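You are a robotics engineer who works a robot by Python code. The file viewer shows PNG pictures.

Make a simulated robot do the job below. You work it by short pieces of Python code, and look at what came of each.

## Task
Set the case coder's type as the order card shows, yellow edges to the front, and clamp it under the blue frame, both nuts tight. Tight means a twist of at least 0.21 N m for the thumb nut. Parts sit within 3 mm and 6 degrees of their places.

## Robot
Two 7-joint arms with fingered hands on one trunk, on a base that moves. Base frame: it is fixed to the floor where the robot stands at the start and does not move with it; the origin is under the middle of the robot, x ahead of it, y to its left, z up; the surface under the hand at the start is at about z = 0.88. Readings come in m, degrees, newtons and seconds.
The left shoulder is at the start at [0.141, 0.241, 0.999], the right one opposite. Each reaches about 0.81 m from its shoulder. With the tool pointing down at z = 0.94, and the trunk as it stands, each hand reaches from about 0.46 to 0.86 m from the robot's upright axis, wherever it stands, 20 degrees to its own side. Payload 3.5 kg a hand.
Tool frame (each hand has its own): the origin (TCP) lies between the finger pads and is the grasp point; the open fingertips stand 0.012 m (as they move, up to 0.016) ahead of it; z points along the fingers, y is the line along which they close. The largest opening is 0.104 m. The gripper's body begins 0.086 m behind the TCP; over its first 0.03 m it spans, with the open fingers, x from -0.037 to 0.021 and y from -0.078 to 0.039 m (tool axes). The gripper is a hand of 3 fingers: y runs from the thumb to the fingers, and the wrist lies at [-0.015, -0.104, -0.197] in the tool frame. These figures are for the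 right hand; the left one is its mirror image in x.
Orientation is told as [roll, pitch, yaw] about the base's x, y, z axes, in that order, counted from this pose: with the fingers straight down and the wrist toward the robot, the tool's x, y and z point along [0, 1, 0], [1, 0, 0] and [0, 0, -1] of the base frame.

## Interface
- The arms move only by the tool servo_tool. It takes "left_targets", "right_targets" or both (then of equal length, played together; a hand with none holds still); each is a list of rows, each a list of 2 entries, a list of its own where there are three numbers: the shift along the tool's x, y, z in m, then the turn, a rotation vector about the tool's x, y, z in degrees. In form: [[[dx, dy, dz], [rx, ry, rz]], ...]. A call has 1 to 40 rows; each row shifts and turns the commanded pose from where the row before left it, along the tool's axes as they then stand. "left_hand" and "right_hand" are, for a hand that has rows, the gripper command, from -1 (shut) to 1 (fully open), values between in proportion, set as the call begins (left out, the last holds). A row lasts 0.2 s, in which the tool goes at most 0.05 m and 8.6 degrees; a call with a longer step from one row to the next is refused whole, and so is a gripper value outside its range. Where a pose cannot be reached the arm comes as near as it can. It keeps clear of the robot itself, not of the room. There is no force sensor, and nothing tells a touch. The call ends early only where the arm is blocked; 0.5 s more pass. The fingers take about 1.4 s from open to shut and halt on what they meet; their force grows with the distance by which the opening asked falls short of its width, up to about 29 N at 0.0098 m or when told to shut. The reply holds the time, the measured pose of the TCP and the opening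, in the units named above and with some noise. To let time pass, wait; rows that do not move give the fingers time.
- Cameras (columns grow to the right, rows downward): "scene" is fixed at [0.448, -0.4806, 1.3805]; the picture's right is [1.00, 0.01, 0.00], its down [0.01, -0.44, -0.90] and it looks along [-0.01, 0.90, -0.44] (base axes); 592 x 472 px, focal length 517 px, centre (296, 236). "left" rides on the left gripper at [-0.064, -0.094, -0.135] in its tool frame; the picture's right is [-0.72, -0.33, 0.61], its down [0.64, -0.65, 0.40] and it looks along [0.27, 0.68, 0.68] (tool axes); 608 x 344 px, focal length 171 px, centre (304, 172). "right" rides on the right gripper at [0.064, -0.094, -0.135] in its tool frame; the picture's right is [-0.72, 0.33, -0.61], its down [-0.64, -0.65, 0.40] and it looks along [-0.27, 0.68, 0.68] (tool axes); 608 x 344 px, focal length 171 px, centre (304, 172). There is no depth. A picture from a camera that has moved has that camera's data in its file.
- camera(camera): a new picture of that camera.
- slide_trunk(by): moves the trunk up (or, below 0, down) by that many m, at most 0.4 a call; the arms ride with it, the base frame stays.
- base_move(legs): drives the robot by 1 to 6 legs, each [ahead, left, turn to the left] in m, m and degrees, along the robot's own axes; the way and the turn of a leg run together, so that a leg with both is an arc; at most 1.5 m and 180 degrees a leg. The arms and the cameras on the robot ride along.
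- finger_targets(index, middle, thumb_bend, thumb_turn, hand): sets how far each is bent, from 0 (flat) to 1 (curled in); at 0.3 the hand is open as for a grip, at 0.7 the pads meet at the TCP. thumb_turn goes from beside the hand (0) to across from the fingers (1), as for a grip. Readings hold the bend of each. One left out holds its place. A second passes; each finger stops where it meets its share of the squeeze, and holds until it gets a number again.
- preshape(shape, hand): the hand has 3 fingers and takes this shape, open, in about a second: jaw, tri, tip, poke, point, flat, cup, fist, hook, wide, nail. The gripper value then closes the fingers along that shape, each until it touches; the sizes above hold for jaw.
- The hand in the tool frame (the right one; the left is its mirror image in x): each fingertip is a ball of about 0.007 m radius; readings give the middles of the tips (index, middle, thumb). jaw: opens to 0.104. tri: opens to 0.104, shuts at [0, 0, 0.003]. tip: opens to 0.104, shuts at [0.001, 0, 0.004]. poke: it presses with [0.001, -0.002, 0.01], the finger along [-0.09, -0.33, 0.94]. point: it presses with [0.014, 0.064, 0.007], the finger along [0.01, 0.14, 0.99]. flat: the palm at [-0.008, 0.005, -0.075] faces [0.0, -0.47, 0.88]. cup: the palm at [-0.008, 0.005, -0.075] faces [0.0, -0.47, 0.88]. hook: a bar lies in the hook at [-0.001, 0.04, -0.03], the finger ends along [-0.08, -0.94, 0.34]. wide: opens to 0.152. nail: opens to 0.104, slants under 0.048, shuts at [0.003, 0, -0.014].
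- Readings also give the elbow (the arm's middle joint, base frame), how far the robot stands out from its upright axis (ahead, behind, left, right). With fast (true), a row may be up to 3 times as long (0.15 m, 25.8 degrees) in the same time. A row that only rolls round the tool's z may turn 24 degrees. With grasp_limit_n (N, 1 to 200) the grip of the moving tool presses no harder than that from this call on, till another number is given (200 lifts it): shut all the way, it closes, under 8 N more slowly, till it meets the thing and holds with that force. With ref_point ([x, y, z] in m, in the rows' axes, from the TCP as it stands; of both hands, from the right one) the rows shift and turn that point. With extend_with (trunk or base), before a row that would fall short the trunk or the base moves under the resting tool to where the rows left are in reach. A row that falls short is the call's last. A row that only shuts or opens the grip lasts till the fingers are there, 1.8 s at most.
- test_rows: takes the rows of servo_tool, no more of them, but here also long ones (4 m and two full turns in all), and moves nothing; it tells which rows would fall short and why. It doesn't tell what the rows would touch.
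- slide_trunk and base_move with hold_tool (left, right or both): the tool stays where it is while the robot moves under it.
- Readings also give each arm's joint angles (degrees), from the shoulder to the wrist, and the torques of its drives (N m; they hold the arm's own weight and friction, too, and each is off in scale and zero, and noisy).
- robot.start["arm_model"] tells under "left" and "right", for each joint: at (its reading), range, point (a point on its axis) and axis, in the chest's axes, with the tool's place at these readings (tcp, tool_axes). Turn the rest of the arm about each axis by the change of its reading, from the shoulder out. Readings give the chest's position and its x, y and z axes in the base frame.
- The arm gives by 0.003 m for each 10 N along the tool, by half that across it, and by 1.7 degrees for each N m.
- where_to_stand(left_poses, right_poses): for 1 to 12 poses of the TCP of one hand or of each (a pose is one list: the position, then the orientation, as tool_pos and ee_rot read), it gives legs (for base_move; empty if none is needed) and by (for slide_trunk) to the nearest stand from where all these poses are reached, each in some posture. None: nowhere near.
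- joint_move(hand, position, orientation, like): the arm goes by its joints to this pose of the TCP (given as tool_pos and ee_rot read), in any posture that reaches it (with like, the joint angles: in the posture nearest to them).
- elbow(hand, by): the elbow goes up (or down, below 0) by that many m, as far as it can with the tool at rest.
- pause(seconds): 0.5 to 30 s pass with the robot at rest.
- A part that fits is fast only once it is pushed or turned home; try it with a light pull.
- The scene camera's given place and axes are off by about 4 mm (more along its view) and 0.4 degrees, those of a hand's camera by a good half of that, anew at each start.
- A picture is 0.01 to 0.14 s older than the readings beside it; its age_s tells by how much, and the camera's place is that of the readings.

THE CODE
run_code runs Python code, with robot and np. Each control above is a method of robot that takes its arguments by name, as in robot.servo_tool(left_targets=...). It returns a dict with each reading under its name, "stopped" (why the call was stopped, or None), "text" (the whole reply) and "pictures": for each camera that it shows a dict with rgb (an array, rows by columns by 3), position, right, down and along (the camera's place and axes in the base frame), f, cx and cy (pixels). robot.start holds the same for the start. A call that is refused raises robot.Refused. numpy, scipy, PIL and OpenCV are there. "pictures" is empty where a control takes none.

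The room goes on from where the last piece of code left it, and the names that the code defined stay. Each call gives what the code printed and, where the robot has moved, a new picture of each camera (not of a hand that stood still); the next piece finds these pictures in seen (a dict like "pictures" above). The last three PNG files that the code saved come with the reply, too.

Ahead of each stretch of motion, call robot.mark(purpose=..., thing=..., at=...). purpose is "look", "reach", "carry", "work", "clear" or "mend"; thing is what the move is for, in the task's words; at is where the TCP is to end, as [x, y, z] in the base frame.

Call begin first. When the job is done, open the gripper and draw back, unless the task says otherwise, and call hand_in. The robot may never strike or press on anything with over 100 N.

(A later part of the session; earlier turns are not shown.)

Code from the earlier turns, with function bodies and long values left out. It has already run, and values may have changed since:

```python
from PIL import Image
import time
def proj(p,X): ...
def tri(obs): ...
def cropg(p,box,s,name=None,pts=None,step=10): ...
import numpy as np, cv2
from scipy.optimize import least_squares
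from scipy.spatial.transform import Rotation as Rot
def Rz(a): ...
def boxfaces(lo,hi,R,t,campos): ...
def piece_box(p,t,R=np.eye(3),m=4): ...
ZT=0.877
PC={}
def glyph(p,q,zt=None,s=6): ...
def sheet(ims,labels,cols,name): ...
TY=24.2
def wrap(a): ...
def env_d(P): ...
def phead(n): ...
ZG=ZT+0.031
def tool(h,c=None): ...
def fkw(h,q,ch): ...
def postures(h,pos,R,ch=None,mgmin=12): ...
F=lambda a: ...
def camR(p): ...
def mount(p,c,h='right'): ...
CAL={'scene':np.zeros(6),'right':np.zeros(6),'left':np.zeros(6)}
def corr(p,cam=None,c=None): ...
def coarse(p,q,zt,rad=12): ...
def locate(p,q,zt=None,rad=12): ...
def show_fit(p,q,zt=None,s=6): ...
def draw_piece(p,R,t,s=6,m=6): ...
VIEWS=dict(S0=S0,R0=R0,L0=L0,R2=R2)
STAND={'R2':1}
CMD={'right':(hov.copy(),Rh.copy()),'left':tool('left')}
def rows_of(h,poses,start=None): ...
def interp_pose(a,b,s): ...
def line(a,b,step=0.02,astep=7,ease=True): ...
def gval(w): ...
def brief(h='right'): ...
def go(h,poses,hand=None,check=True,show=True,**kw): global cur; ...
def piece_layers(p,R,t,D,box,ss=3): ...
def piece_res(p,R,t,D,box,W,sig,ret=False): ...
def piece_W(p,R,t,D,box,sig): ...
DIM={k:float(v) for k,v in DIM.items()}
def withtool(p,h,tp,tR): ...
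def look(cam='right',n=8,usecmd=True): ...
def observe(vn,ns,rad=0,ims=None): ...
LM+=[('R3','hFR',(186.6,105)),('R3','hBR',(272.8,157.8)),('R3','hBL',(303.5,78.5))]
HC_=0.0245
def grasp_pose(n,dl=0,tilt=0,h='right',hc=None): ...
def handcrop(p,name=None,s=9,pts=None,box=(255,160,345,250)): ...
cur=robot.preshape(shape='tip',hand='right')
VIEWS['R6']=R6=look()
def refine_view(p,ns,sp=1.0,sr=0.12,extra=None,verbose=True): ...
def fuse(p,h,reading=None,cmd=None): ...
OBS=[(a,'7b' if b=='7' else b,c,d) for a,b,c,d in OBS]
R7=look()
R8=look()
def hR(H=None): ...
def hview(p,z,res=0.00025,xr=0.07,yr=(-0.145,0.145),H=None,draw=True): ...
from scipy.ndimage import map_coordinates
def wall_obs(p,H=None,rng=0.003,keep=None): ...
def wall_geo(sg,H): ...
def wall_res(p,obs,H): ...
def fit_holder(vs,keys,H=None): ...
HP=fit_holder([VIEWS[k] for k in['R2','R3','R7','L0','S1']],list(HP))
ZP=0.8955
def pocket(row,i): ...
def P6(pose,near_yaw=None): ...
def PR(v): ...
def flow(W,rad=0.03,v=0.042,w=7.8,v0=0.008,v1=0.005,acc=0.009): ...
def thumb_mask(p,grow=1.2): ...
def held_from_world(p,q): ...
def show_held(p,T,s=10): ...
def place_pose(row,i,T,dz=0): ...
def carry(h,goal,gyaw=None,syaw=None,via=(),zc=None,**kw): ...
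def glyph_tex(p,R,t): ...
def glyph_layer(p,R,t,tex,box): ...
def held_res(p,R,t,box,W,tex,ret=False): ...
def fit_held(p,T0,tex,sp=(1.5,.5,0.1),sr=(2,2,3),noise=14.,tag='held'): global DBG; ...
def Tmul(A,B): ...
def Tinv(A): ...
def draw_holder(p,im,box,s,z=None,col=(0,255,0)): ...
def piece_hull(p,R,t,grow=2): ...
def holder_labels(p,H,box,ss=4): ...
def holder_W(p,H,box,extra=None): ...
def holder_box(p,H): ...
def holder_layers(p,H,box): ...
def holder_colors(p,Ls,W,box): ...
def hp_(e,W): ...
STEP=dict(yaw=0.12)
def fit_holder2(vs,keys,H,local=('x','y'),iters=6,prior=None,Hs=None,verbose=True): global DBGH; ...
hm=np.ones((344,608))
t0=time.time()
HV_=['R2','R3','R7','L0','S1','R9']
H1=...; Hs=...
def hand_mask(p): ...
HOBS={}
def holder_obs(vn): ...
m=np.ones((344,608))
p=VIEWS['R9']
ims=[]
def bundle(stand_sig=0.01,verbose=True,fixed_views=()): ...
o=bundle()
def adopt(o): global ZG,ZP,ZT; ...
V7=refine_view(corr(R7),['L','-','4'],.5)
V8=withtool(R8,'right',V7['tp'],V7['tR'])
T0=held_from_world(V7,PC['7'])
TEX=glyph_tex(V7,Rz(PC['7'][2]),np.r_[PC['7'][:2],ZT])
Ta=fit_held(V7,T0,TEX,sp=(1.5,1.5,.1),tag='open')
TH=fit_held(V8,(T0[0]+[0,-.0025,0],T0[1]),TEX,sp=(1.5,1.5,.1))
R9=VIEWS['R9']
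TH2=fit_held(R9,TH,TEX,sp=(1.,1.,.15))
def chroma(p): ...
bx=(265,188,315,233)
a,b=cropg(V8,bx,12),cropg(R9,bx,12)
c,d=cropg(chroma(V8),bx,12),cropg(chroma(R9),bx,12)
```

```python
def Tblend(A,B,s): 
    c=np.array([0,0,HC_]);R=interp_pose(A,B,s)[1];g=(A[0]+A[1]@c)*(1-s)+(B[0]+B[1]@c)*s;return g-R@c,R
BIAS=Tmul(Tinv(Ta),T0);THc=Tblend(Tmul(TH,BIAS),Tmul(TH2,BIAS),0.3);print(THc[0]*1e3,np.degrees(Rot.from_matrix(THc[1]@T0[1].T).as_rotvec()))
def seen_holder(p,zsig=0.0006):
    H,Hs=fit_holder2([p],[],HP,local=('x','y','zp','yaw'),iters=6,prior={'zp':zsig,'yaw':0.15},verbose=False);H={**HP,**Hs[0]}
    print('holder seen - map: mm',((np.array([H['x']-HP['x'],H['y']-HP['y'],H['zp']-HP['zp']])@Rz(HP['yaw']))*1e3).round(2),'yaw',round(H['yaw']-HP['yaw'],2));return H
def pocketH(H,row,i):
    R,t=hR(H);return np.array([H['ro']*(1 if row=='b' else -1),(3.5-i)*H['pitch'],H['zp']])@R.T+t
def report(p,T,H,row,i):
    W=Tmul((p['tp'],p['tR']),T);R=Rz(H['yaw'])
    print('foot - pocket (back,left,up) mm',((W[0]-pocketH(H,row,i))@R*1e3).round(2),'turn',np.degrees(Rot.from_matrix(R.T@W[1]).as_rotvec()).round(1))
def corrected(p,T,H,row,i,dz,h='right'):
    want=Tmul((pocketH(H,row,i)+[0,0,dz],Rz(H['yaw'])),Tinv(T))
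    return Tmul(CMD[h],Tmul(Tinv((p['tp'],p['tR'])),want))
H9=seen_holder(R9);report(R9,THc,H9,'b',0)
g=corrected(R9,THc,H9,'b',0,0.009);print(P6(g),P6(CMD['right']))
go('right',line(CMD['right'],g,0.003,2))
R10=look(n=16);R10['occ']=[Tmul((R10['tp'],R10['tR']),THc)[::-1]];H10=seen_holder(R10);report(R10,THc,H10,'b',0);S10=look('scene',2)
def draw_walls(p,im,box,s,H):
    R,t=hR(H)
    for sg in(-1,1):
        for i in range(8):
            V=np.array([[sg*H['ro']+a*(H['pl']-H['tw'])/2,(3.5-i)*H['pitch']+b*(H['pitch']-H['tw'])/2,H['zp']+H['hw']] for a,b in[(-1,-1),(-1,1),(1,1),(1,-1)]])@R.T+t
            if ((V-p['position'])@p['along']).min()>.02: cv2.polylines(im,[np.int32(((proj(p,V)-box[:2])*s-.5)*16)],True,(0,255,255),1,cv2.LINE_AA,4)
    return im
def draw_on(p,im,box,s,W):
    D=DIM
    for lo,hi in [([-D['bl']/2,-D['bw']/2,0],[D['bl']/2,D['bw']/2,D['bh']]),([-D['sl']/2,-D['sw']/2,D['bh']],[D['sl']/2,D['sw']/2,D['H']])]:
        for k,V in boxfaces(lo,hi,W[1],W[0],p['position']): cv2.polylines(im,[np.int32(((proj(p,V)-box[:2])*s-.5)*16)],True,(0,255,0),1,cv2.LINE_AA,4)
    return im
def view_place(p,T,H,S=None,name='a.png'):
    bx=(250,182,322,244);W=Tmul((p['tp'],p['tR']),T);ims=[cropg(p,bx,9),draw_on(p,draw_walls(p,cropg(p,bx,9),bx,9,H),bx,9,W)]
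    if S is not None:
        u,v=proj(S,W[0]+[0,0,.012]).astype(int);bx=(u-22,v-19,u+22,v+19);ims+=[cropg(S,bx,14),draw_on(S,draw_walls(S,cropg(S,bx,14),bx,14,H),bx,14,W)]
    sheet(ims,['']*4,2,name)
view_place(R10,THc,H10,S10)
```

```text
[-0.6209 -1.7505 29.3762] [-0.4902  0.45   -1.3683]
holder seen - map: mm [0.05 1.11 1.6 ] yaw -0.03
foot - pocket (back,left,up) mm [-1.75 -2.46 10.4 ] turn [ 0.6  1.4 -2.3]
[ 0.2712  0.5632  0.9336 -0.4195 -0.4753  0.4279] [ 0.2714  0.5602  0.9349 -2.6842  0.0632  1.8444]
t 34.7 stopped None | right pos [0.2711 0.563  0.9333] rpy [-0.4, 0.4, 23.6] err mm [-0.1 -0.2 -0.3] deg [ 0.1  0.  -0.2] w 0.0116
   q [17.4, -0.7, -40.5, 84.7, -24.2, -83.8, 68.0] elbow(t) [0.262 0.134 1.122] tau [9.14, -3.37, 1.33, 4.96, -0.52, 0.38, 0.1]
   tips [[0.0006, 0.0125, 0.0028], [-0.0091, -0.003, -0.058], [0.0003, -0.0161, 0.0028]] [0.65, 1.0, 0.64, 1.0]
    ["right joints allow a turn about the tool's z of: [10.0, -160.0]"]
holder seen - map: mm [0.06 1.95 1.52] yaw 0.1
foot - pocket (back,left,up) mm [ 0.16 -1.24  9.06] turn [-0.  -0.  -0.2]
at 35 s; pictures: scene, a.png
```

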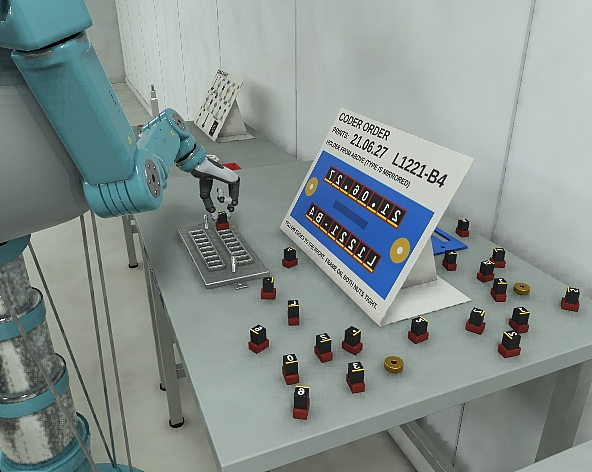

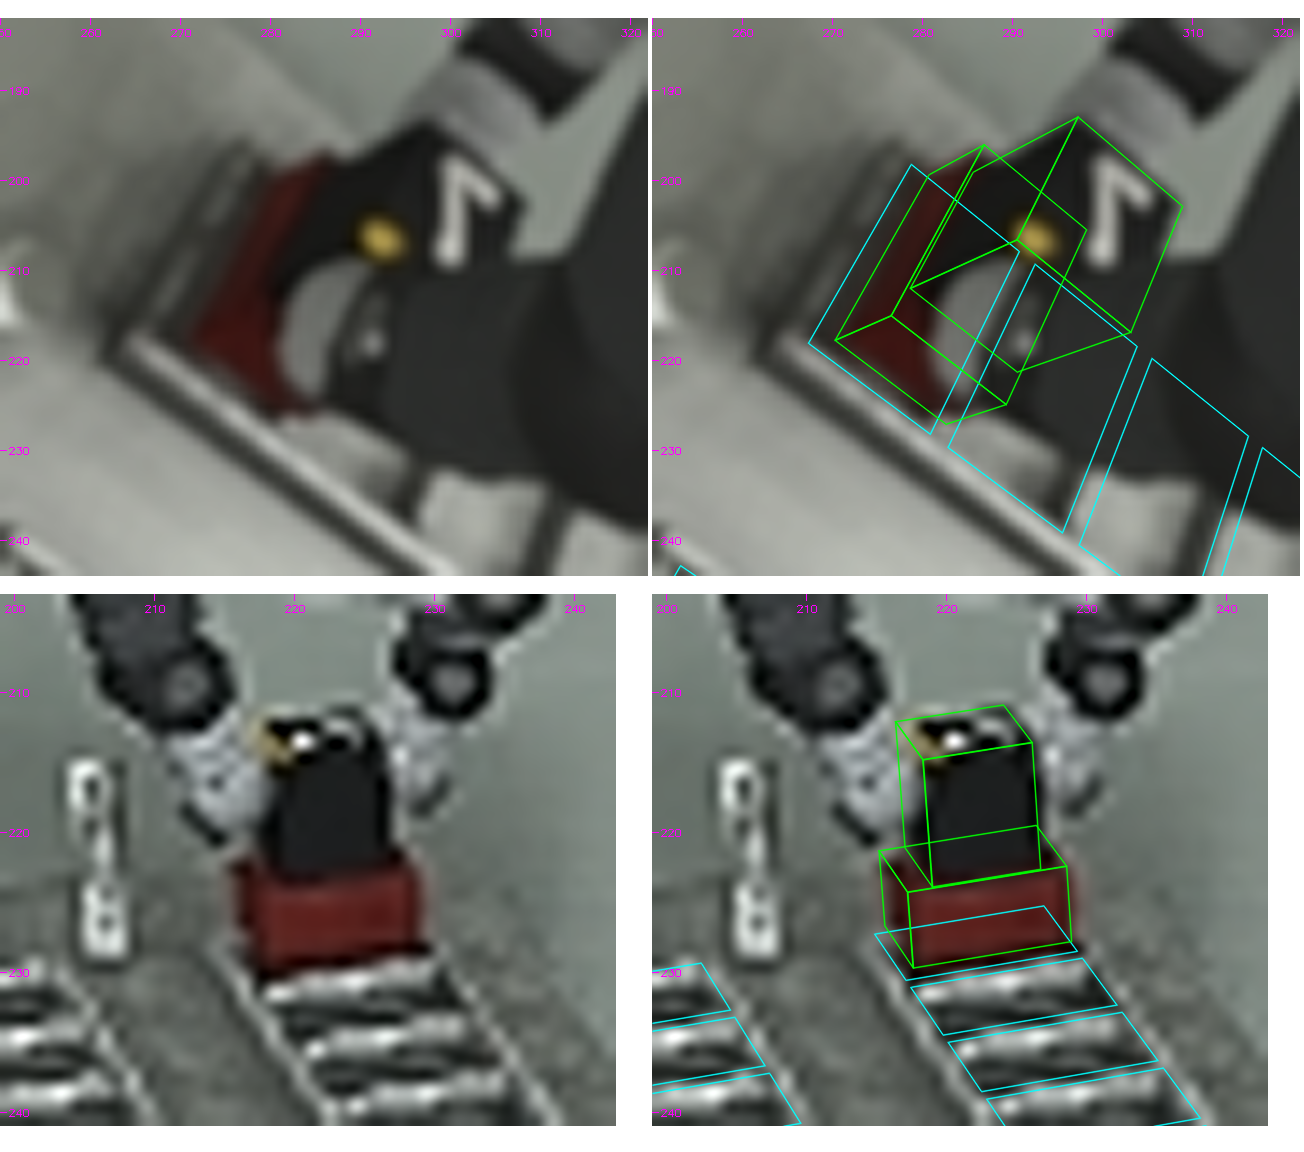

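```python
def fit_scene_held(S,W,extra_occ=()):
    """image shift of the held piece in the scene picture"""
    S=dict(S);m=np.ones(S['rgb'].shape[:2]);tp,tR=tool('right');tp,tR=CMD['right']
    for t in [cur['right_fingertips'][0],cur['right_fingertips'][2]]:
        uv=proj(S,tp+tR@t);cv2.circle(m,(int(uv[0]),int(uv[1])),int(0.010*S['f']/np.linalg.norm(tp-S['position'])+.5),0,-1)
    for Rp,tp_ in extra_occ: m=m*(1-piece_hull(S,Rp,tp_,1))
    S['mask']=m;b=piece_box(S,W[0],W[1]);Wt=piece_W(S,W[1],W[0],DIM,b,S['sig'])
    f=lambda z:piece_res(S,W[1],W[0]+((z[0]-5)*S['right']+(z[1]-5)*S['down'])*1e-3,DIM,b,Wt,S['sig'])
    r=least_squares(f,[5,5],diff_step=0.03,loss='soft_l1',f_scale=20);return r.x-5
W10=Tmul((R10['tp'],R10['tR']),THc);sh=fit_scene_held(S10,W10);print('scene shift right/down mm',sh)
S10['occ']=[W10[::-1]];hm=np.ones((472,592));hm[:226,200:245]=0;S10['hmask']=hm
Hs_=fit_holder2([S10],[],HP,local=('x','y'),iters=5)[1][0];print((np.array([Hs_['x']-HP['x'],Hs_['y']-HP['y'],0])*1e3)@np.c_[S10['right'],S10['down']])
ray_=W10[0]-R10['position'];ray_/=np.linalg.norm(ray_);print('hand ray in scene axes',ray_@np.c_[S10['right'],S10['down']],'in holder axes',ray_@Rz(HP['yaw']))
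print('holder shift seen by hand cam in scene axes',(np.array([H10['x']-HP['x'],H10['y']-HP['y'],H10['zp']-HP['zp']])*1e3)@np.c_[S10['right'],S10['down']])
print(R10['state']['right_tool_pos'],R10['tp'],CMD['right'][0],R9['tp'],R9['state']['right_tool_pos'])
R9['occ']=[Tmul((R9['tp'],R9['tR']),THc)[::-1]]
for p in (R9,R10):
    Hh=fit_holder2([p],[],{**HP,'zp':0.8952},local=('x','y'),iters=6)[1][0];print((np.array([Hh['x']-HP['x'],Hh['y']-HP['y'],0])*1e3)@Rz(HP['yaw']))
```

```text
scene shift right/down mm [0.9681 2.1694]
{} rms [26.8] last step 0.08
[{'x': np.float64(0.27472), 'y': np.float64(0.47926)}]
[-0.0096  0.0497]
hand ray in scene axes [0.5554 0.7939] in holder axes [ 0.4649 -0.3195 -0.8257]
holder shift seen by hand cam in scene axes [-0.7027 -2.1512]
[0.2711, 0.563, 0.9333] [0.2712 0.5633 0.9335] [0.2712 0.5632 0.9336] [0.2712 0.5606 0.9349] [0.2715, 0.5609, 0.9359]
{} rms [11.1] last step 0.06
[{'x': np.float64(0.27436), 'y': np.float64(0.48037)}]
[0.0567 1.0503 0.    ]
{} rms [11.4] last step 0.22
[{'x': np.float64(0.27402), 'y': np.float64(0.48105)}]
[0.0117 1.808  0.    ]
at 35 s; pictures: none, as the robot has not moved
```

```python
g1=corrected(R10,THc,H10,'b',0,0.0085);g2=corrected(R10,THc,H10,'b',0,0.004)
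go('right',[g1]+line(g1,g2,0.002,2,ease=False))
R11=look(n=16);R11['occ']=[Tmul((R11['tp'],R11['tR']),THc)[::-1]];H11=seen_holder(R11);report(R11,THc,H11,'b',0);S11=look('scene',2)
fit_held(R11,TH2,TEX,sp=(1.,1.,1));print(fit_scene_held(S11,Tmul((R11['tp'],R11['tR']),THc)))
view_place(R11,THc,H11,S11)
```

```text
t 35.7 stopped None | right pos [0.27  0.564 0.927] rpy [-0.4, 0.3, 23.9] err mm [-0.5 -0.3 -1.5] deg [ 0.1 -0.1 -0.1] w 0.0116
   q [17.3, -0.8, -40.6, 83.6, -24.2, -82.7, 68.2] elbow(t) [0.267 0.137 1.124] tau [8.13, -2.42, 1.57, 5.36, -0.36, 0.37, 0.09]
   tips [[0.0008, 0.0125, 0.0038], [-0.0091, -0.003, -0.058], [0.0003, -0.0161, 0.0028]] [0.65, 1.0, 0.64, 1.0]
    ["right joints allow a turn about the tool's z of: [10.0, -160.0]"]
holder seen - map: mm [-0.57  1.68  1.23] yaw -0.14
foot - pocket (back,left,up) mm [-0.1   0.36  3.88] turn [ 0.  -0.   0.3]
held change [-1.    1.7   1.87 -2.23 -0.29 -0.87] sd [0.08 0.11 0.15 0.19 0.2  0.34] grip pt [-1.53  0.05  7.15] foot [-0.87  0.08 31.64] rms 6.5
[ 0.5993 -1.1437]
at 36 s; pictures: scene, right, a.png
```

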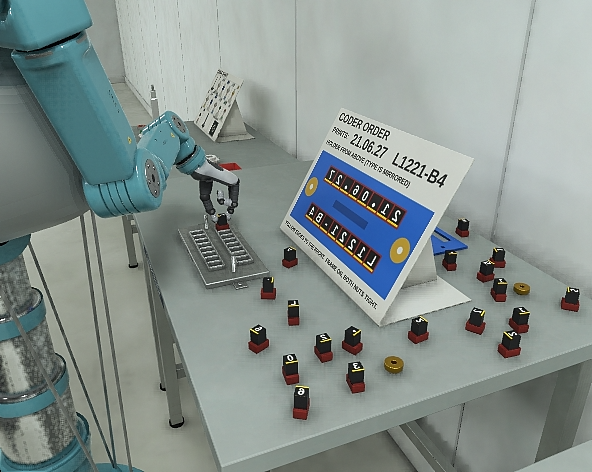

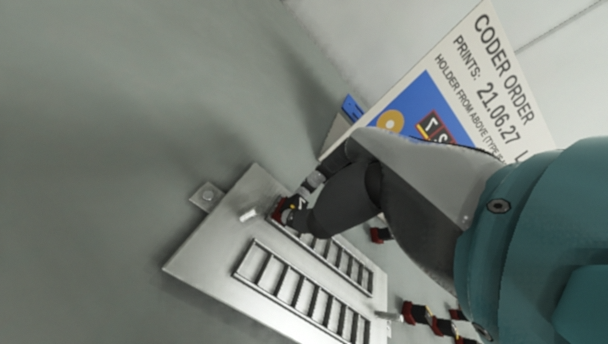

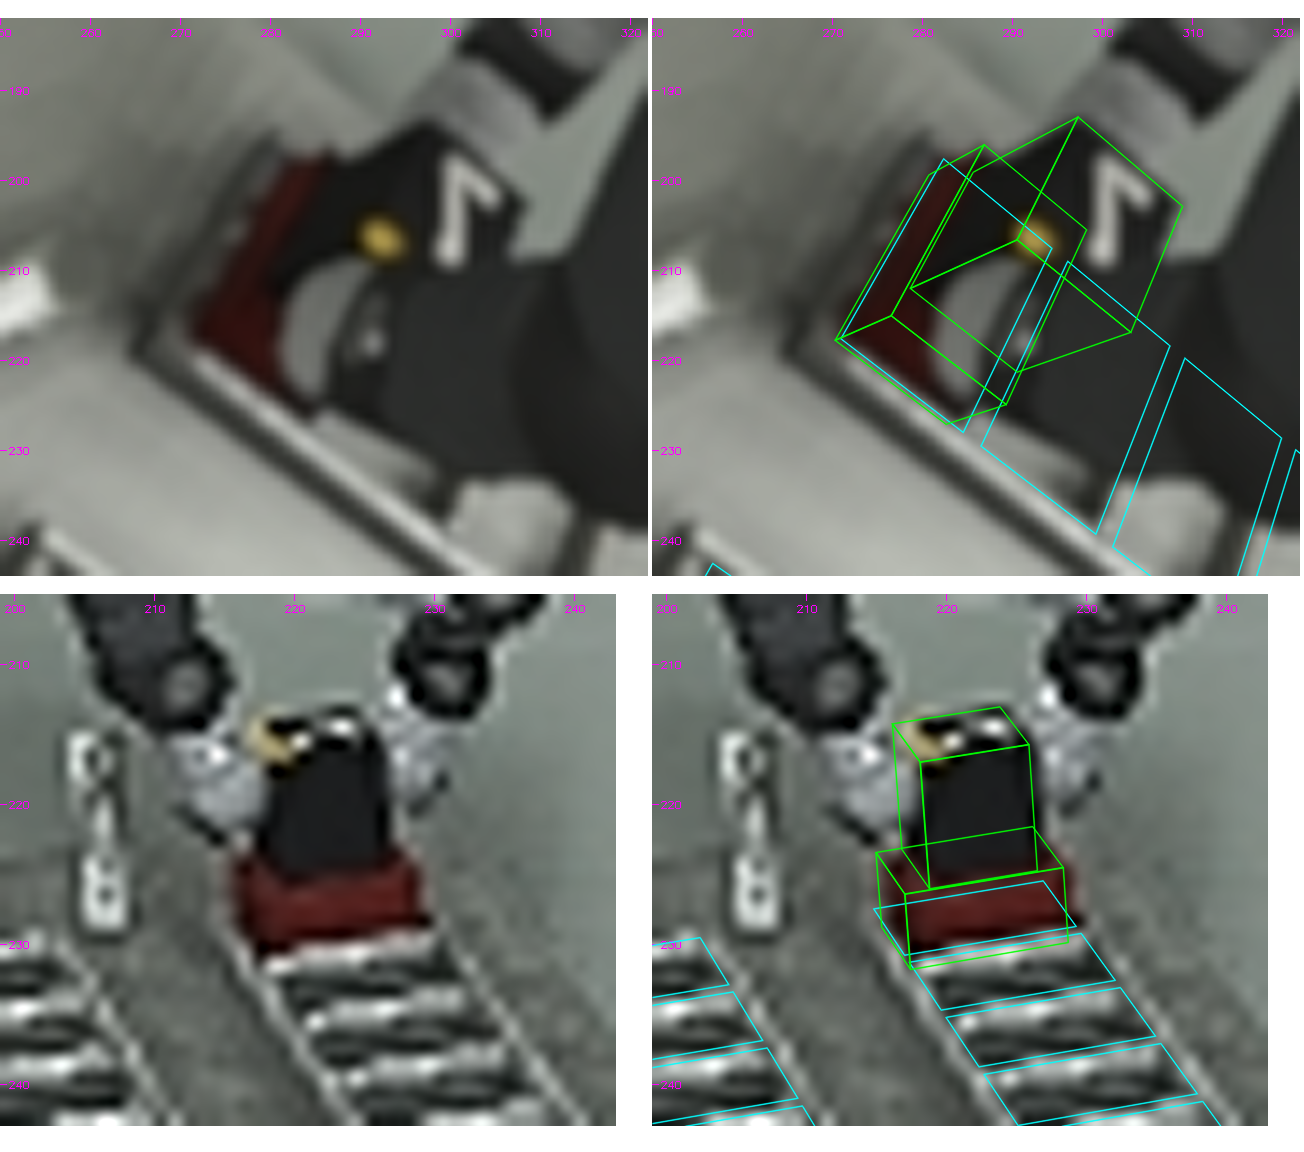

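```python
g3=(CMD['right'][0]-[0,0,0.0035],CMD['right'][1])
go('right',line(CMD['right'],g3,0.002,2,ease=False))
R12=look(n=8)
robot.mark(purpose='clear',thing='type 7',at=F(g3[0]+[0,0,0.05]))
go('right',[CMD['right']],hand=gval(0.034),check=False)
R13=look(n=16);R13['occ']=[Tmul((R13['tp'],R13['tR']),THc)[::-1]];H13=seen_holder(R13);report(R13,THc,H13,'b',0);S13=look('scene',2)
for p in(R11,R12,R13): T=fit_held(p,TH2,TEX,sp=(1.,1.,.15))
report(R13,T,H13,'b',0)
bx=(265,188,315,233);sheet([cropg(p,bx,10) for p in(R11,R12,R13)]+[cropg(S,(200,205,245,245),11) for S in(S11,S13)],['3mm in','down','open','',''],3,'a.png')
```

```text
t 36.6 stopped None | right pos [0.2708 0.5636 0.9243] rpy [-0.4, 0.3, 23.9] err mm [ 0.3 -0.7 -0.7] deg [ 0.1 -0.1 -0.1] w 0.0116
   q [17.2, -0.7, -40.6, 83.2, -24.3, -82.0, 68.5] elbow(t) [0.268 0.134 1.125] tau [8.49, -3.06, 1.56, 4.49, -0.36, 0.22, 0.0]
   tips [[0.0008, 0.0125, 0.0038], [-0.0091, -0.003, -0.058], [0.0003, -0.0161, 0.0028]] [0.65, 1.0, 0.64, 1.0]
    ["right joints allow a turn about the tool's z of: [10.0, -150.0]"]
t 38.1 stopped None | right pos [0.2706 0.564  0.9244] rpy [-0.4, 0.4, 24.2] err mm [ 0.1 -0.3 -0.6] deg [ 0.1 -0.   0.2] w 0.0319
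   q [17.2, -0.8, -40.6, 83.1, -24.3, -82.1, 68.5] elbow(t) [0.268 0.134 1.125] tau [8.59, -2.81, 1.31, 5.2, -0.43, 0.28, 0.04]
   tips [[0.0, 0.0236, 0.0053], [-0.0083, -0.0039, -0.0479], [0.0002, -0.0247, 0.0032]] [0.56, 0.93, 0.57, 1.0]
    ["right joints allow a turn about the tool's z of: [10.0, -150.0]"]
holder seen - map: mm [-0.15  2.    1.2 ] yaw -0.1
foot - pocket (back,left,up) mm [-0.2  -0.18  0.71] turn [ 0.  -0.   0.3]
held change [-0.4   0.82  0.54 -2.87 -0.61 -0.99] sd [0.06 0.07 0.11 0.17 0.19 0.34] grip pt [-0.93 -0.83  5.82] foot [-0.41 -0.53 30.31] rms 6.5
held change [-0.66  1.4   0.79 -6.32 -0.94 -1.73] sd [0.06 0.08 0.11 0.18 0.18 0.36] grip pt [-1.18 -0.25  6.07] foot [-0.79  1.52 30.5 ] rms 6.7
held change [-0.3   0.52  0.75 -2.53 -1.73 -0.96] sd [0.05 0.07 0.09 0.19 0.19 0.25] grip pt [-0.83 -1.13  6.02] foot [-0.79 -0.97 30.52] rms 7.9
foot - pocket (back,left,up) mm [ 0.58 -0.34 -0.44] turn [-0.3  0.  -0.2]
at 38 s; pictures: scene, right, a.png
```

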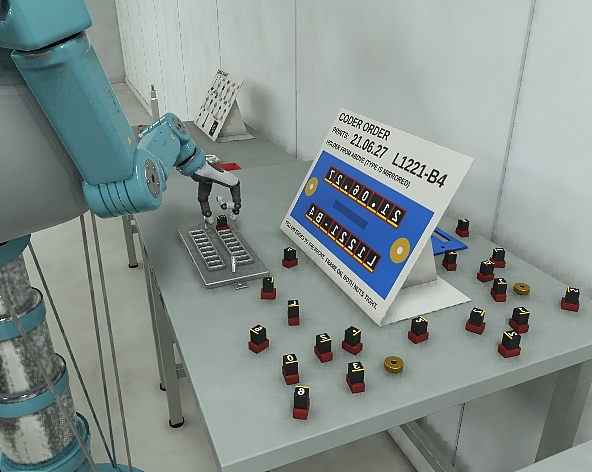

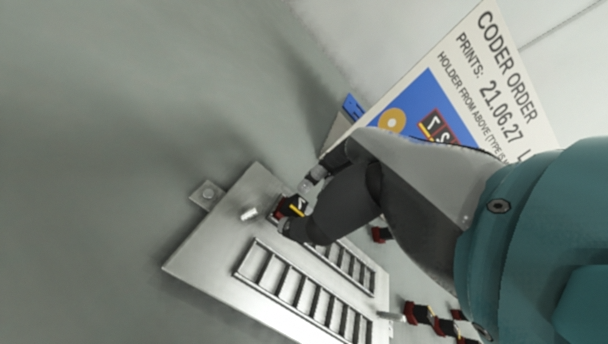

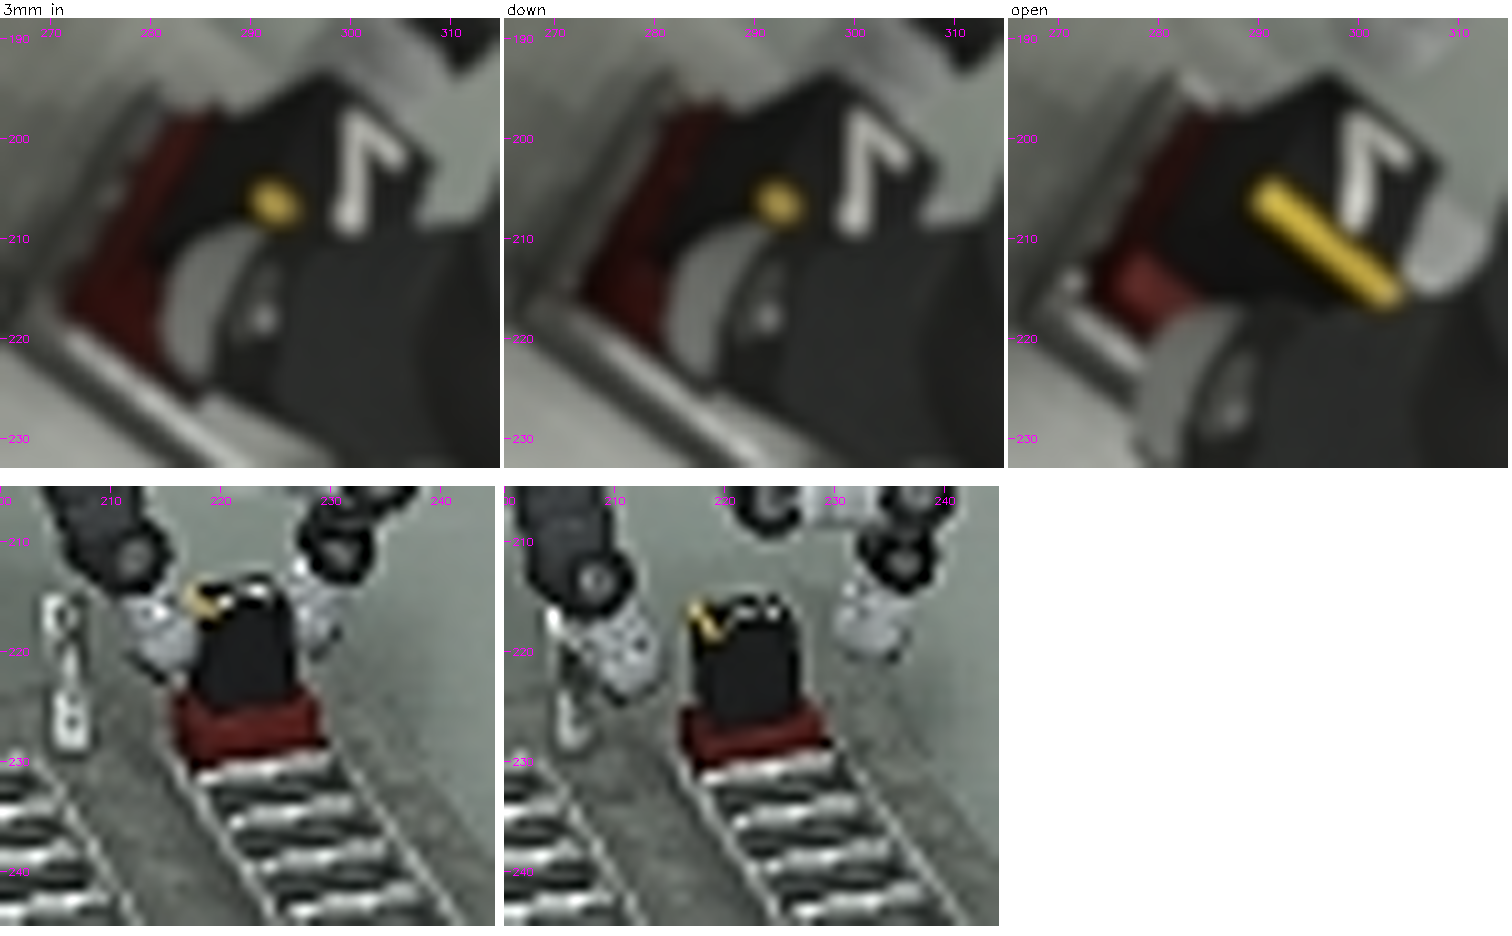

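```python
PLACED={('b',0):np.array([0.0004,-0.0002,0.])}
GONE={'7','7b'}
_hl=holder_labels
def placed_pose(H,k):
    d=PLACED[k];return pocketH(H,*k)+Rz(H['yaw'])@[d[0],d[1],0],Rz(H['yaw']+d[2])
def holder_labels(p,H,box,ss=4):
    L=_hl(p,H,box,ss);c=np.array(p['position']);x0,y0,x1,y1=box;D=DIM
    def fill(V,k):
        if ((V-c)@p['along']).min()<0.01: return
        cv2.fillConvexPoly(L,np.int32(np.round(((proj(p,V)-[x0,y0])*ss-.5)*16)),k,8,4)
    Ps=sorted([placed_pose(H,k) for k in p.get('placed',())],key=lambda P:-np.linalg.norm(P[0]-c))
    for t,R in Ps:
        for k,V in boxfaces([-D['bl']/2,-D['bw']/2,H['hw']-.001],[D['bl']/2,D['bw']/2,D['bh']],R,t,c): fill(V,10 if k==1 else 9)
    for t,R in Ps:
        for k,V in boxfaces([-D['sl']/2,-D['sw']/2,D['bh']],[D['sl']/2,D['sw']/2,D['H']],R,t,c): fill(V,11)
        for k,V in boxfaces([-D['sl']/2-D['yp'],-D['sw']/2-.0002,D['H']-D['yh']],[-D['sl']/2+D['yw'],D['sw']/2+.0002,D['H']+0.0003],R,t,c): fill(V,12)
    return L
NL=13
def holder_layers(p,H,box):
    L=holder_labels(p,H,box);sz=(box[2]-box[0],box[3]-box[1])
    return np.stack([cv2.GaussianBlur(cv2.resize((L==k).astype(np.float32),sz,interpolation=cv2.INTER_AREA),(0,0),max(p['sig'],.45)) for k in range(NL)],-1)
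def holder_colors(p,Ls,W,box):
    I=p['rgb'][box[1]:box[3],box[0]:box[2]].astype(np.float32).mean(-1);s=max(6,0.07*max(I.shape));h,w=I.shape;sz=(max(4,int(w/s*2)),max(4,int(h/s*2)))
    sm=lambda a:cv2.GaussianBlur(cv2.resize(np.float32(a*W),sz,interpolation=cv2.INTER_AREA),(0,0),2)
    A=np.zeros((sz[1],sz[0],NL,NL));on=[i for i in range(NL) if Ls[...,i].any()]
    for i in on:
        for j in on:
            if j>=i: A[...,i,j]=A[...,j,i]=sm(Ls[...,i]*Ls[...,j])
    b=np.stack([sm(Ls[...,i]*I) for i in range(NL)],-1)
    g=np.linalg.solve(A.mean((0,1))+1e-5*np.eye(NL),b.mean((0,1))+1e-5*I.mean())
    C=np.linalg.solve(A+2e-4*np.eye(NL),(b+2e-4*g)[...,None])[...,0]
    return np.stack([cv2.resize(np.float32(C[...,k]),(w,h),interpolation=cv2.INTER_LINEAR) for k in range(NL)],-1),I
_hw=holder_W
def holder_W(p,H,box,extra=None):
    W=_hw(p,H,box);m=np.zeros(p['rgb'].shape[:2],np.uint8);D=DIM
    for k in p.get('placed',()):
        t,R=placed_pose(H,k);V=np.array([[a,b,D['H']] for a,b in[(-.0052,-.0052),(.0066,-.0052),(.0066,.0052),(-.0052,.0052)]])@R.T+t
        if ((V-p['position'])@p['along']).min()>.02: cv2.fillConvexPoly(m,np.int32(np.round((proj(p,V)-.5)*16)),1,8,4)
    m=cv2.dilate(m,cv2.getStructuringElement(cv2.MORPH_CROSS,(3,3)))
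    return W*(1-m[box[1]:box[3],box[0]:box[2]])
def holder_box(p,H):
    R,t=hR(H);V=np.array([[a*w,b*l,z] for a in(-1,1) for b in np.linspace(-1,1,9) for w,l,z in[(H['PW'],H['PL'],ZT),(H['PW'],H['PL'],H['zp']),(.04,.09,H['zp']+.035)]])@R.T+t
    V=V[((V-p['position'])@p['along'])>0.02];uv=proj(p,V);h,w=p['rgb'].shape[:2]
    return (int(max(0,uv[:,0].min()-5)),int(max(0,uv[:,1].min()-5)),int(min(w,uv[:,0].max()+6)),int(min(h,uv[:,1].max()+6)))
_look=look
def look(cam='right',n=10,usecmd=True):
    p=_look(cam,n,usecmd);p['placed']=list(PLACED);return p
TIPC=np.array([0.0003,-0.0017,0.005])
def grasp_pose(n,dl=0,tilt=0,pitch=0,q=None):
    q=PC[n] if q is None else q;R=PR([0,0,0,q[2]-TY+dl,tilt,pitch])[1]
    return np.r_[q[:2],ZT+HC_]-R@TIPC,R
OPEN=0.034;J={}
def nyaw(y): return (y+90)%360-90
def reach(n,dl=0,tilt=0,pitch=0,release=False,via=(),name=None,gyaw=None,zc=0.962,**kw):
    J.clear();J.update(n=n,dl=dl,tilt=tilt,pitch=pitch,name=name or 'type '+n[0])
    g=grasp_pose(n,dl,tilt,pitch);J['gyaw']=nyaw(phead(n)+dl) if gyaw is None else gyaw
    path=carry('right',g,J['gyaw'],SYAW[0],via=via,zc=zc,rad=0.025,**kw)
    robot.mark(purpose='reach',thing=J['name'],at=F(g[0]))
    go('right',path,hand=gval(OPEN));SYAW[0]=J['gyaw'];inspect()
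def inspect():
    p=look();n=J['n'];m=thumb_mask(p)
    q,e=locate({**p,'mask':m},PC[n],rad=0);T0=held_from_world(p,q);J.update(p0=p,q=q,T0=T0,tex=glyph_tex(p,Rz(q[2]),np.r_[q[:2],ZT]))
    off=(T0[0]+T0[1]@[0,0,HC_]-TIPC)*1e3;dy=wrap(q[2]-TY+J['dl']-P6((p['tp'],p['tR']))[3]);J['off']=off;J['dy']=dy
    print('piece',n,'seen - map',((q-PC[n])*[1e3,1e3,1]).round(1),'| off grip point',off.round(1),'yaw',round(dy,1),'e',round(e,1))
    sheet([handcrop(p,s=5),show_fit(p,q,s=8),glyph(p,q,s=12)[:,::-1]],['',n,'as printed'],3,'a.png')
SYAW=[0.]
reach('2a')
```

```text
t 42.4 stopped None | right pos [0.4766 0.1437 0.9122] rpy [0.0, 0.0, 113.9] err mm [-0.4  0.8 -0.3] deg [0.  0.  0.3] w 0.0319
   q [-8.9, 75.8, -35.7, 73.0, 141.8, -46.0, -115.2] elbow(t) [ 0.319 -0.192  1.315] tau [3.28, 14.05, 4.15, 0.55, 0.4, -0.15, 0.09]
   tips [[0.0, 0.0236, 0.0053], [-0.0095, -0.0028, -0.0471], [0.0002, -0.0247, 0.0032]] [0.56, 0.93, 0.57, 1.0]
    ["right joints allow a turn about the tool's z of: [80.0, -120.0]"]
piece 2a seen - map [ 1.3 -0.1 -1.8] | off grip point [-1.5 -0.9 -0.3] yaw -1.9 e 2.8
at 42 s; pictures: scene, right, a.png
```

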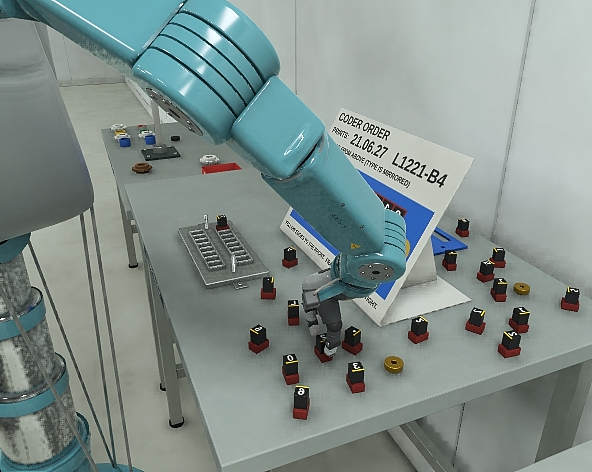

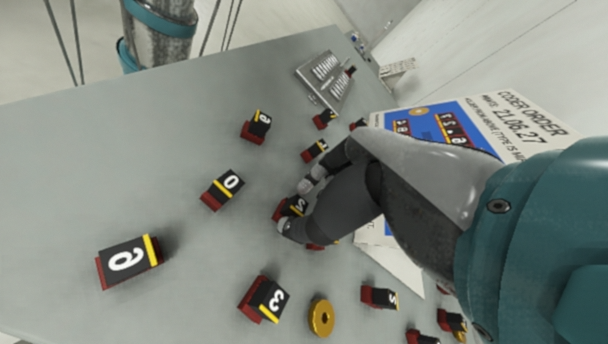

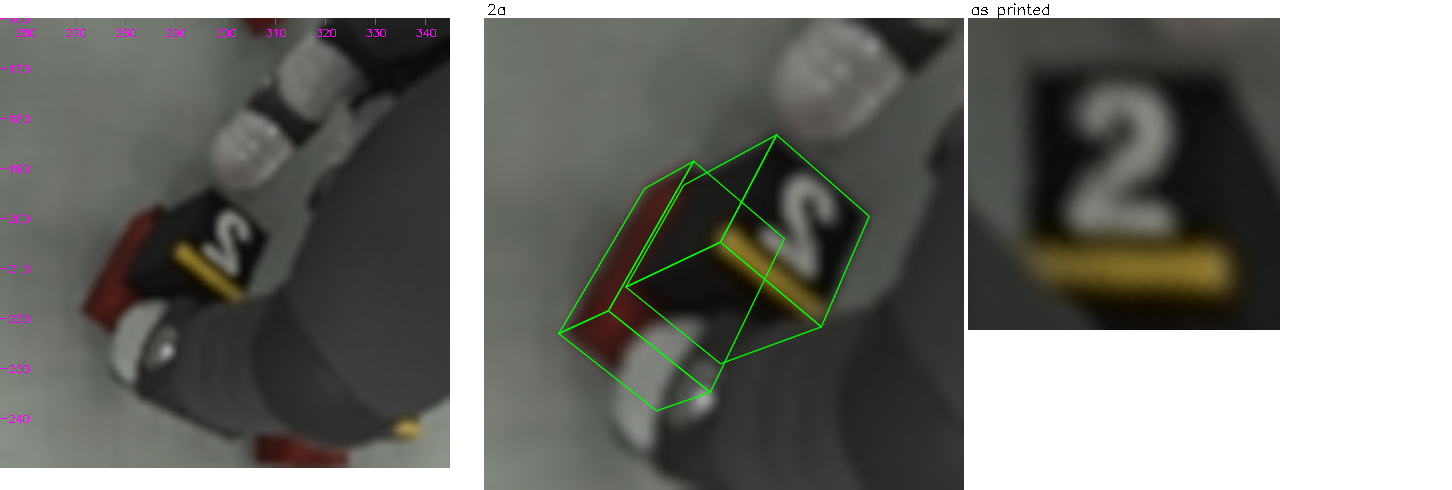

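```python
def add_view(vn,p,ns,stand,holder=False,show='b.png',rad=0):
    VIEWS[vn]=p;STAND[vn]=stand;ims=[];hm=hand_mask(p) if p['cam']=='right' else np.ones(p['rgb'].shape[:2])
    for n in ns:
        m=hm.copy();me=piece_hull(p,Rz(PC[n][2]),np.r_[PC[n][:2],ZT],0);dn=np.linalg.norm(np.r_[PC[n][:2],ZT]-p['position'])
        for k in PC:
            if k!=n and k not in GONE:
                o_=piece_hull(p,Rz(PC[k][2]),np.r_[PC[k][:2],ZT],1)
                m=m*(1-o_*(1 if np.linalg.norm(np.r_[PC[k][:2],ZT]-p['position'])<dn else 1-me))
        q,e=locate({**p,'mask':m},PC[n],rad=rad);OBS.append((vn,n,proj(p,[q[0],q[1],ZT+.02]),q[2]));ims.append(show_fit(p,q,s=4))
        sc=p['f']/dn;print(vn,n,((q-PC[n])*[1e3,1e3,1]).round(1),'e',round(e,1))
        if dn<0.33: PC[n][2]=q[2]
    if holder: holder_obs(vn)
    if show and ims: sheet(ims,ns,8,show)
R13['placed']=[('b',0)];R13['occ']=[];VIEWS['R13']=R13;STAND['R13']=1;holder_obs('R13')
add_view('R14',J['p0'],['0','3','9','6','2e','L','-'],1)
o=bundle();print({k:v.round(2).tolist() for k,v in o[5].items()})
```

```text
{} rms [12.0] last step 0.24
[{'x': np.float64(0.27381), 'y': np.float64(0.48116), 'zp': np.float64(0.89477), 'yaw': 23.17191}]
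R14 0 [ 0.9 -0.3 -0.3] e 3.6
R14 3 [ 1.5 -0.8 -0.9] e 5.9
R14 9 [ 0.7 -0.7 -0.8] e 7.7
R14 6 [ 0.8 -0.4 -0.2] e 3.1
R14 2e [ 2.4 -0.3 -0.1] e 8.3
R14 L [ 1.3  0.1 -0.1] e 3.4
R14 - [ 1.1 -1.2  1. ] e 7.5
cost 30.7576059539456 {'scene': array([-2.1489,  4.0491,  2.5872,  0.6837, -0.0257,  0.2233]), 'right': array([ 0.9898,  2.576 ,  1.3533,  0.0886, -0.0263,  0.0156]), 'left': array([-0.2794, -2.5202, -1.437 ,  0.0423,  0.0232,  0.0961])} zt 0.8827110183888636 holder [275.1194 479.5396  23.2449 900.399    0.1962] stand [[ 0.      0.0001 -0.0001]]
sd [1.23 1.97 1.58 0.07 0.07 0.06 1.19 0.89 1.3  0.08 0.07 0.07 1.39 1.37 1.51 0.14 0.15 0.12 1.85 0.46 0.44 0.12 1.85 0.25 0.01 0.01 0.01]
[('R1', 'cTR', [-0.1, 0.8])]
median 0.04375677868554817
R2 [ 0.13 -0.06] R3 [-0.08  0.02] R7 [0.04 0.06] L0 [-0.16  0.06] S1 [ 0.04 -0.06] R9 [-0.17  0.08] R13 [0.06 0.09] 
{'L0': [-0.01, -0.05, -0.02, 0.01, 0.0, 0.01], 'R0': [0.12, -0.29, -0.42, 0.03, -0.03, 0.15], 'R1': [0.02, 0.05, 0.06, -0.03, 0.08, -0.03], 'R13': [0.19, 0.21, 0.01, -0.03, 0.02, -0.02], 'R14': [-0.24, -0.19, 0.35, 0.1, -0.02, 0.02], 'R2': [0.03, 0.28, -0.38, -0.05, -0.0, -0.01], 'R3': [0.03, -0.03, 0.13, 0.01, 0.0, -0.03], 'R6': [0.03, 0.32, -0.03, -0.06, -0.0, -0.04], 'R7': [-0.02, -0.29, 0.27, 0.07, -0.02, -0.04], 'R9': [-0.16, 0.01, -0.03, -0.0, -0.01, 0.04]}
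at 42 s; pictures: none, as the robot has not moved
```

```python
adopt(o)
def reinspect():
    p=corr(J['p0']);n=J['n'];q,e=locate({**p,'mask':thumb_mask(p)},J['q'],rad=0);T0=held_from_world(p,q);J.update(p0=p,q=q,T0=T0,tex=glyph_tex(p,Rz(q[2]),np.r_[q[:2],ZT]))
    print('off',((T0[0]+T0[1]@[0,0,HC_]-TIPC)*1e3).round(1))
reinspect()
def adjust():
    p=J['p0'];want=grasp_pose(J['n'],J['dl'],J['tilt'],J['pitch'],J['q']);g=Tmul(CMD['right'],Tmul(Tinv((p['tp'],p['tR'])),want))
    go('right',line(CMD['right'],g,0.004,4,ease=False),show=False);PC[J['n']]=J['q'].copy();inspect()
def grip(force=8):
    go('right',[CMD['right']],hand=-1,grasp_limit_n=force,check=False)
    p0=J['p0'];p1=look();p1=withtool(p1,'right',p0['tp'],p0['tR']);J['p1']=p1;T0=J['T0'];c=np.array([0,0,HC_])
    Ta=fit_held(p0,T0,J['tex'],sp=(1.5,1.5,.1),tag='open');d1=DBG
    g=T0[0]+T0[1]@c;Tb=fit_held(p1,(Ta[0]+[0,TIPC[1]-g[1],0],Ta[1]),J['tex'],sp=(1.5,1.5,.1));d2=DBG
    J['Tfit']=Tb;T=Tmul(Tb,Tmul(Tinv(Ta),T0));rv=Rot.from_matrix(T[1]@T0[1].T).as_rotvec();print('turn in grip',np.degrees(rv).round(1))
    R=Rot.from_rotvec(rv*0.6).as_matrix()@T0[1];gp_=T[0]+T[1]@c;J['T']=(gp_-R@c,R);print('held grip pt',(gp_*1e3).round(2),'foot',(J['T'][0]*1e3).round(2));GONE.add(J['n'])
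    sheet([d1,d2],['open','shut'],1,'a.png')
grip()
```

```text
off [-2.  -0.8 -0. ]
t 43.9 stopped None | right pos [0.4765 0.1435 0.9124] rpy [0.0, 0.1, 113.9] err mm [-0.5  0.6 -0.1] deg [-0.1 -0.   0.3] w 0.0164
   q [-9.0, 75.9, -35.8, 73.2, 141.8, -45.8, -115.2] elbow(t) [ 0.318 -0.189  1.318] tau [3.77, 13.27, 4.52, 0.06, 0.46, -0.29, 0.07]
   tips [[0.0012, 0.0121, 0.0026], [-0.0085, -0.0032, -0.0524], [-0.0001, -0.0153, 0.0027]] [0.66, 0.96, 0.63, 1.0]
    ["right joints allow a turn about the tool's z of: [80.0, -120.0]"]
open change [-0.12  0.19  0.07 -0.77 -0.65  0.05] sd [0.06 0.07 0.08 0.22 0.19 0.29] grip pt [-1.79 -2.26  5.04] foot [-2.08 -1.93 29.53] rms 4.2
held change [-0.59  0.38  0.04  0.24  0.45 -1.11] sd [0.07 0.09 0.09 0.32 0.25 0.5 ] grip pt [-2.39 -1.13  5.08] foot [-2.47 -0.9  29.58] rms 4.6
turn in grip [ 0.2  0.5 -1.1]
held grip pt [-2.27 -1.32  5.01] foot [-2.16 -1.38 29.51]
at 44 s; pictures: scene, right, a.png
```

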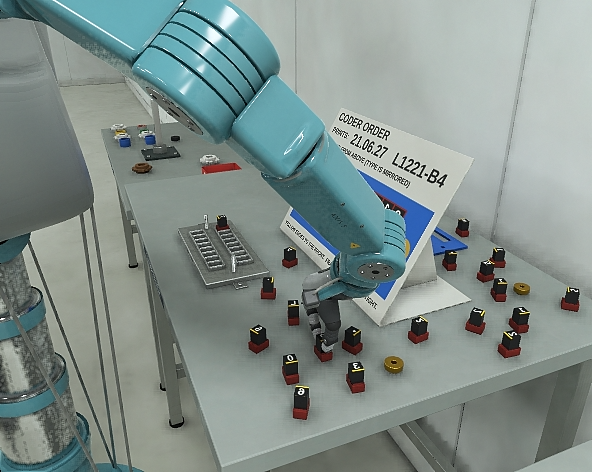

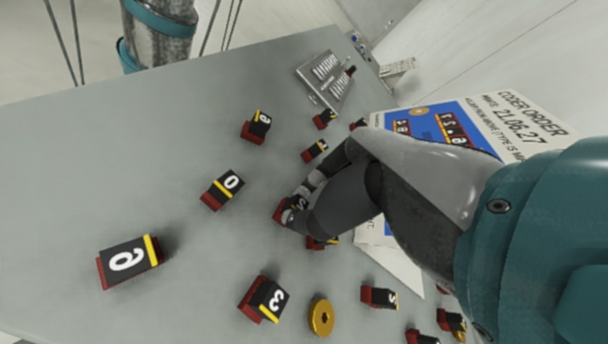

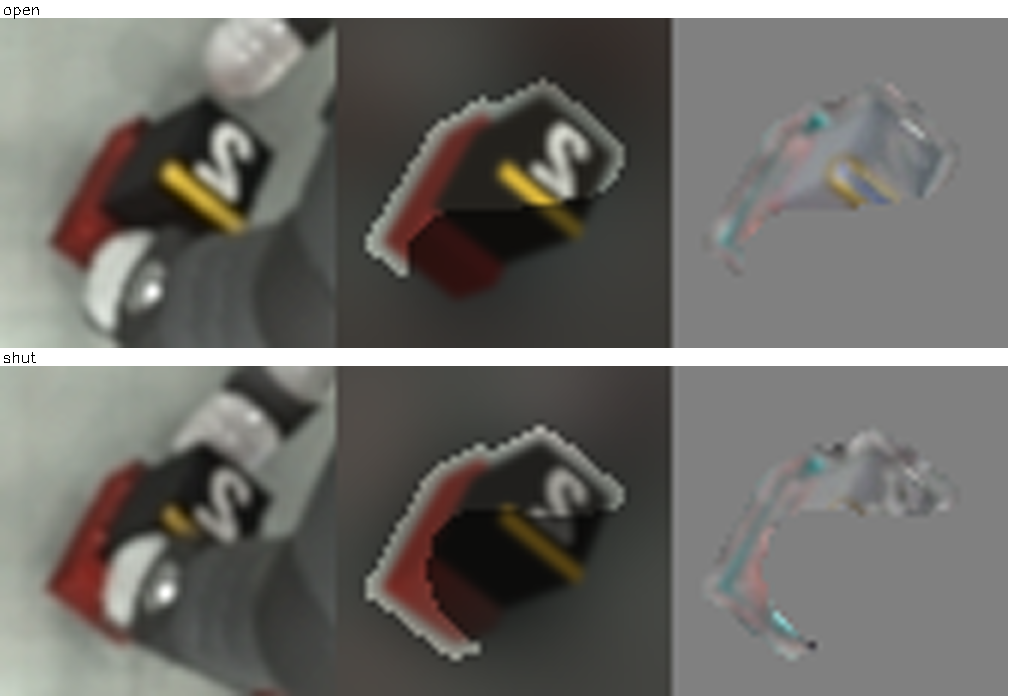

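```python
R8=corr(R8);TIPC=np.array([0.0002,-0.0013,0.005])
HOFF=np.array([0,0.0008,0.0007]);HOV=0.011
def to_pocket(row,i,via=(),gyaw=None,off=None,**kw):
    J.update(row=row,i=i);T=J['T'];g=place_pose(row,i,T,HOV);g=(g[0]+Rz(HP['yaw'])@(HOFF if off is None else off),g[1]);gy=J['dl'] if gyaw is None else gyaw
    path=carry('right',g,gy,SYAW[0],via=via,**kw)
    robot.mark(purpose='carry',thing=J['name'],at=F(place_pose(row,i,T)[0]))
    go('right',path);SYAW[0]=gy;measure()
def glyph_shift(p,ref):
    """shift in px of the held piece's top between two hand pictures"""
    T=J['T'];V=np.array([[a,b,DIM['H']] for a,b in[(-.007,-.0065),(.007,-.0065),(.007,.0065),(-.007,.0065)]])@T[1].T+T[0]
    m=np.zeros((344,608),np.uint8);cv2.fillConvexPoly(m,np.int32(np.round(proj(ref,V@ref['tR'].T+ref['tp'])-.5)),1);m=(m*thumb_mask(ref,0.5))>0
    ys,xs=np.nonzero(m);a=ref['rgb'][...,2].astype(float)[ys,xs];a=a-a.mean();B=p['rgb'][...,2].astype(float);best=[]
    for dy in np.arange(-4,4.01,.1):
        for dx in np.arange(-4,4.01,.1):
            b=map_coordinates(B,[ys+dy,xs+dx],order=1);b=b-b.mean();best.append((a@b/np.sqrt((a@a)*(b@b)+1e-9),dx,dy))
    return np.round(max(best),2)
def measure(scene=True):
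    p=look(n=12);T=J['T'];p['occ']=[Tmul((p['tp'],p['tR']),T)[::-1]];H=seen_holder(p);J.update(p=p,H=H);report(p,T,H,J['row'],J['i'])
    print('glyph match, shift px',glyph_shift(p,J['p1']))
    view_place(p,T,H,look('scene',2) if scene else None)
to_pocket('b',1)
Image.fromarray(DBGH[0]).save('b.png')
```

```text
t 48.4 stopped None | right pos [0.278  0.5418 0.9352] rpy [-0.3, -0.2, 24.5] err mm [-1.  -2.5  0.6] deg [-0.  -0.1  0.2] w 0.0164
   q [15.9, 4.2, -42.5, 90.3, -21.9, -85.0, 68.7] elbow(t) [0.268 0.108 1.115] tau [8.27, -1.35, 1.91, 5.32, -0.37, 0.34, 0.05]
   tips [[0.0012, 0.0121, 0.0026], [-0.0078, -0.0027, -0.0595], [-0.0001, -0.0153, 0.0027]] [0.66, 1.0, 0.63, 1.0]
    ["right joints allow a turn about the tool's z of: [20.0, -170.0]"]
holder seen - map: mm [0.21 1.43 0.82] yaw 0.01
foot - pocket (back,left,up) mm [-0.79 -1.   10.8 ] turn [-0. -0.  0.]
glyph match, shift px [ 0.98 -0.4   0.3 ]
at 48 s; pictures: scene, right, a.png, b.png
```

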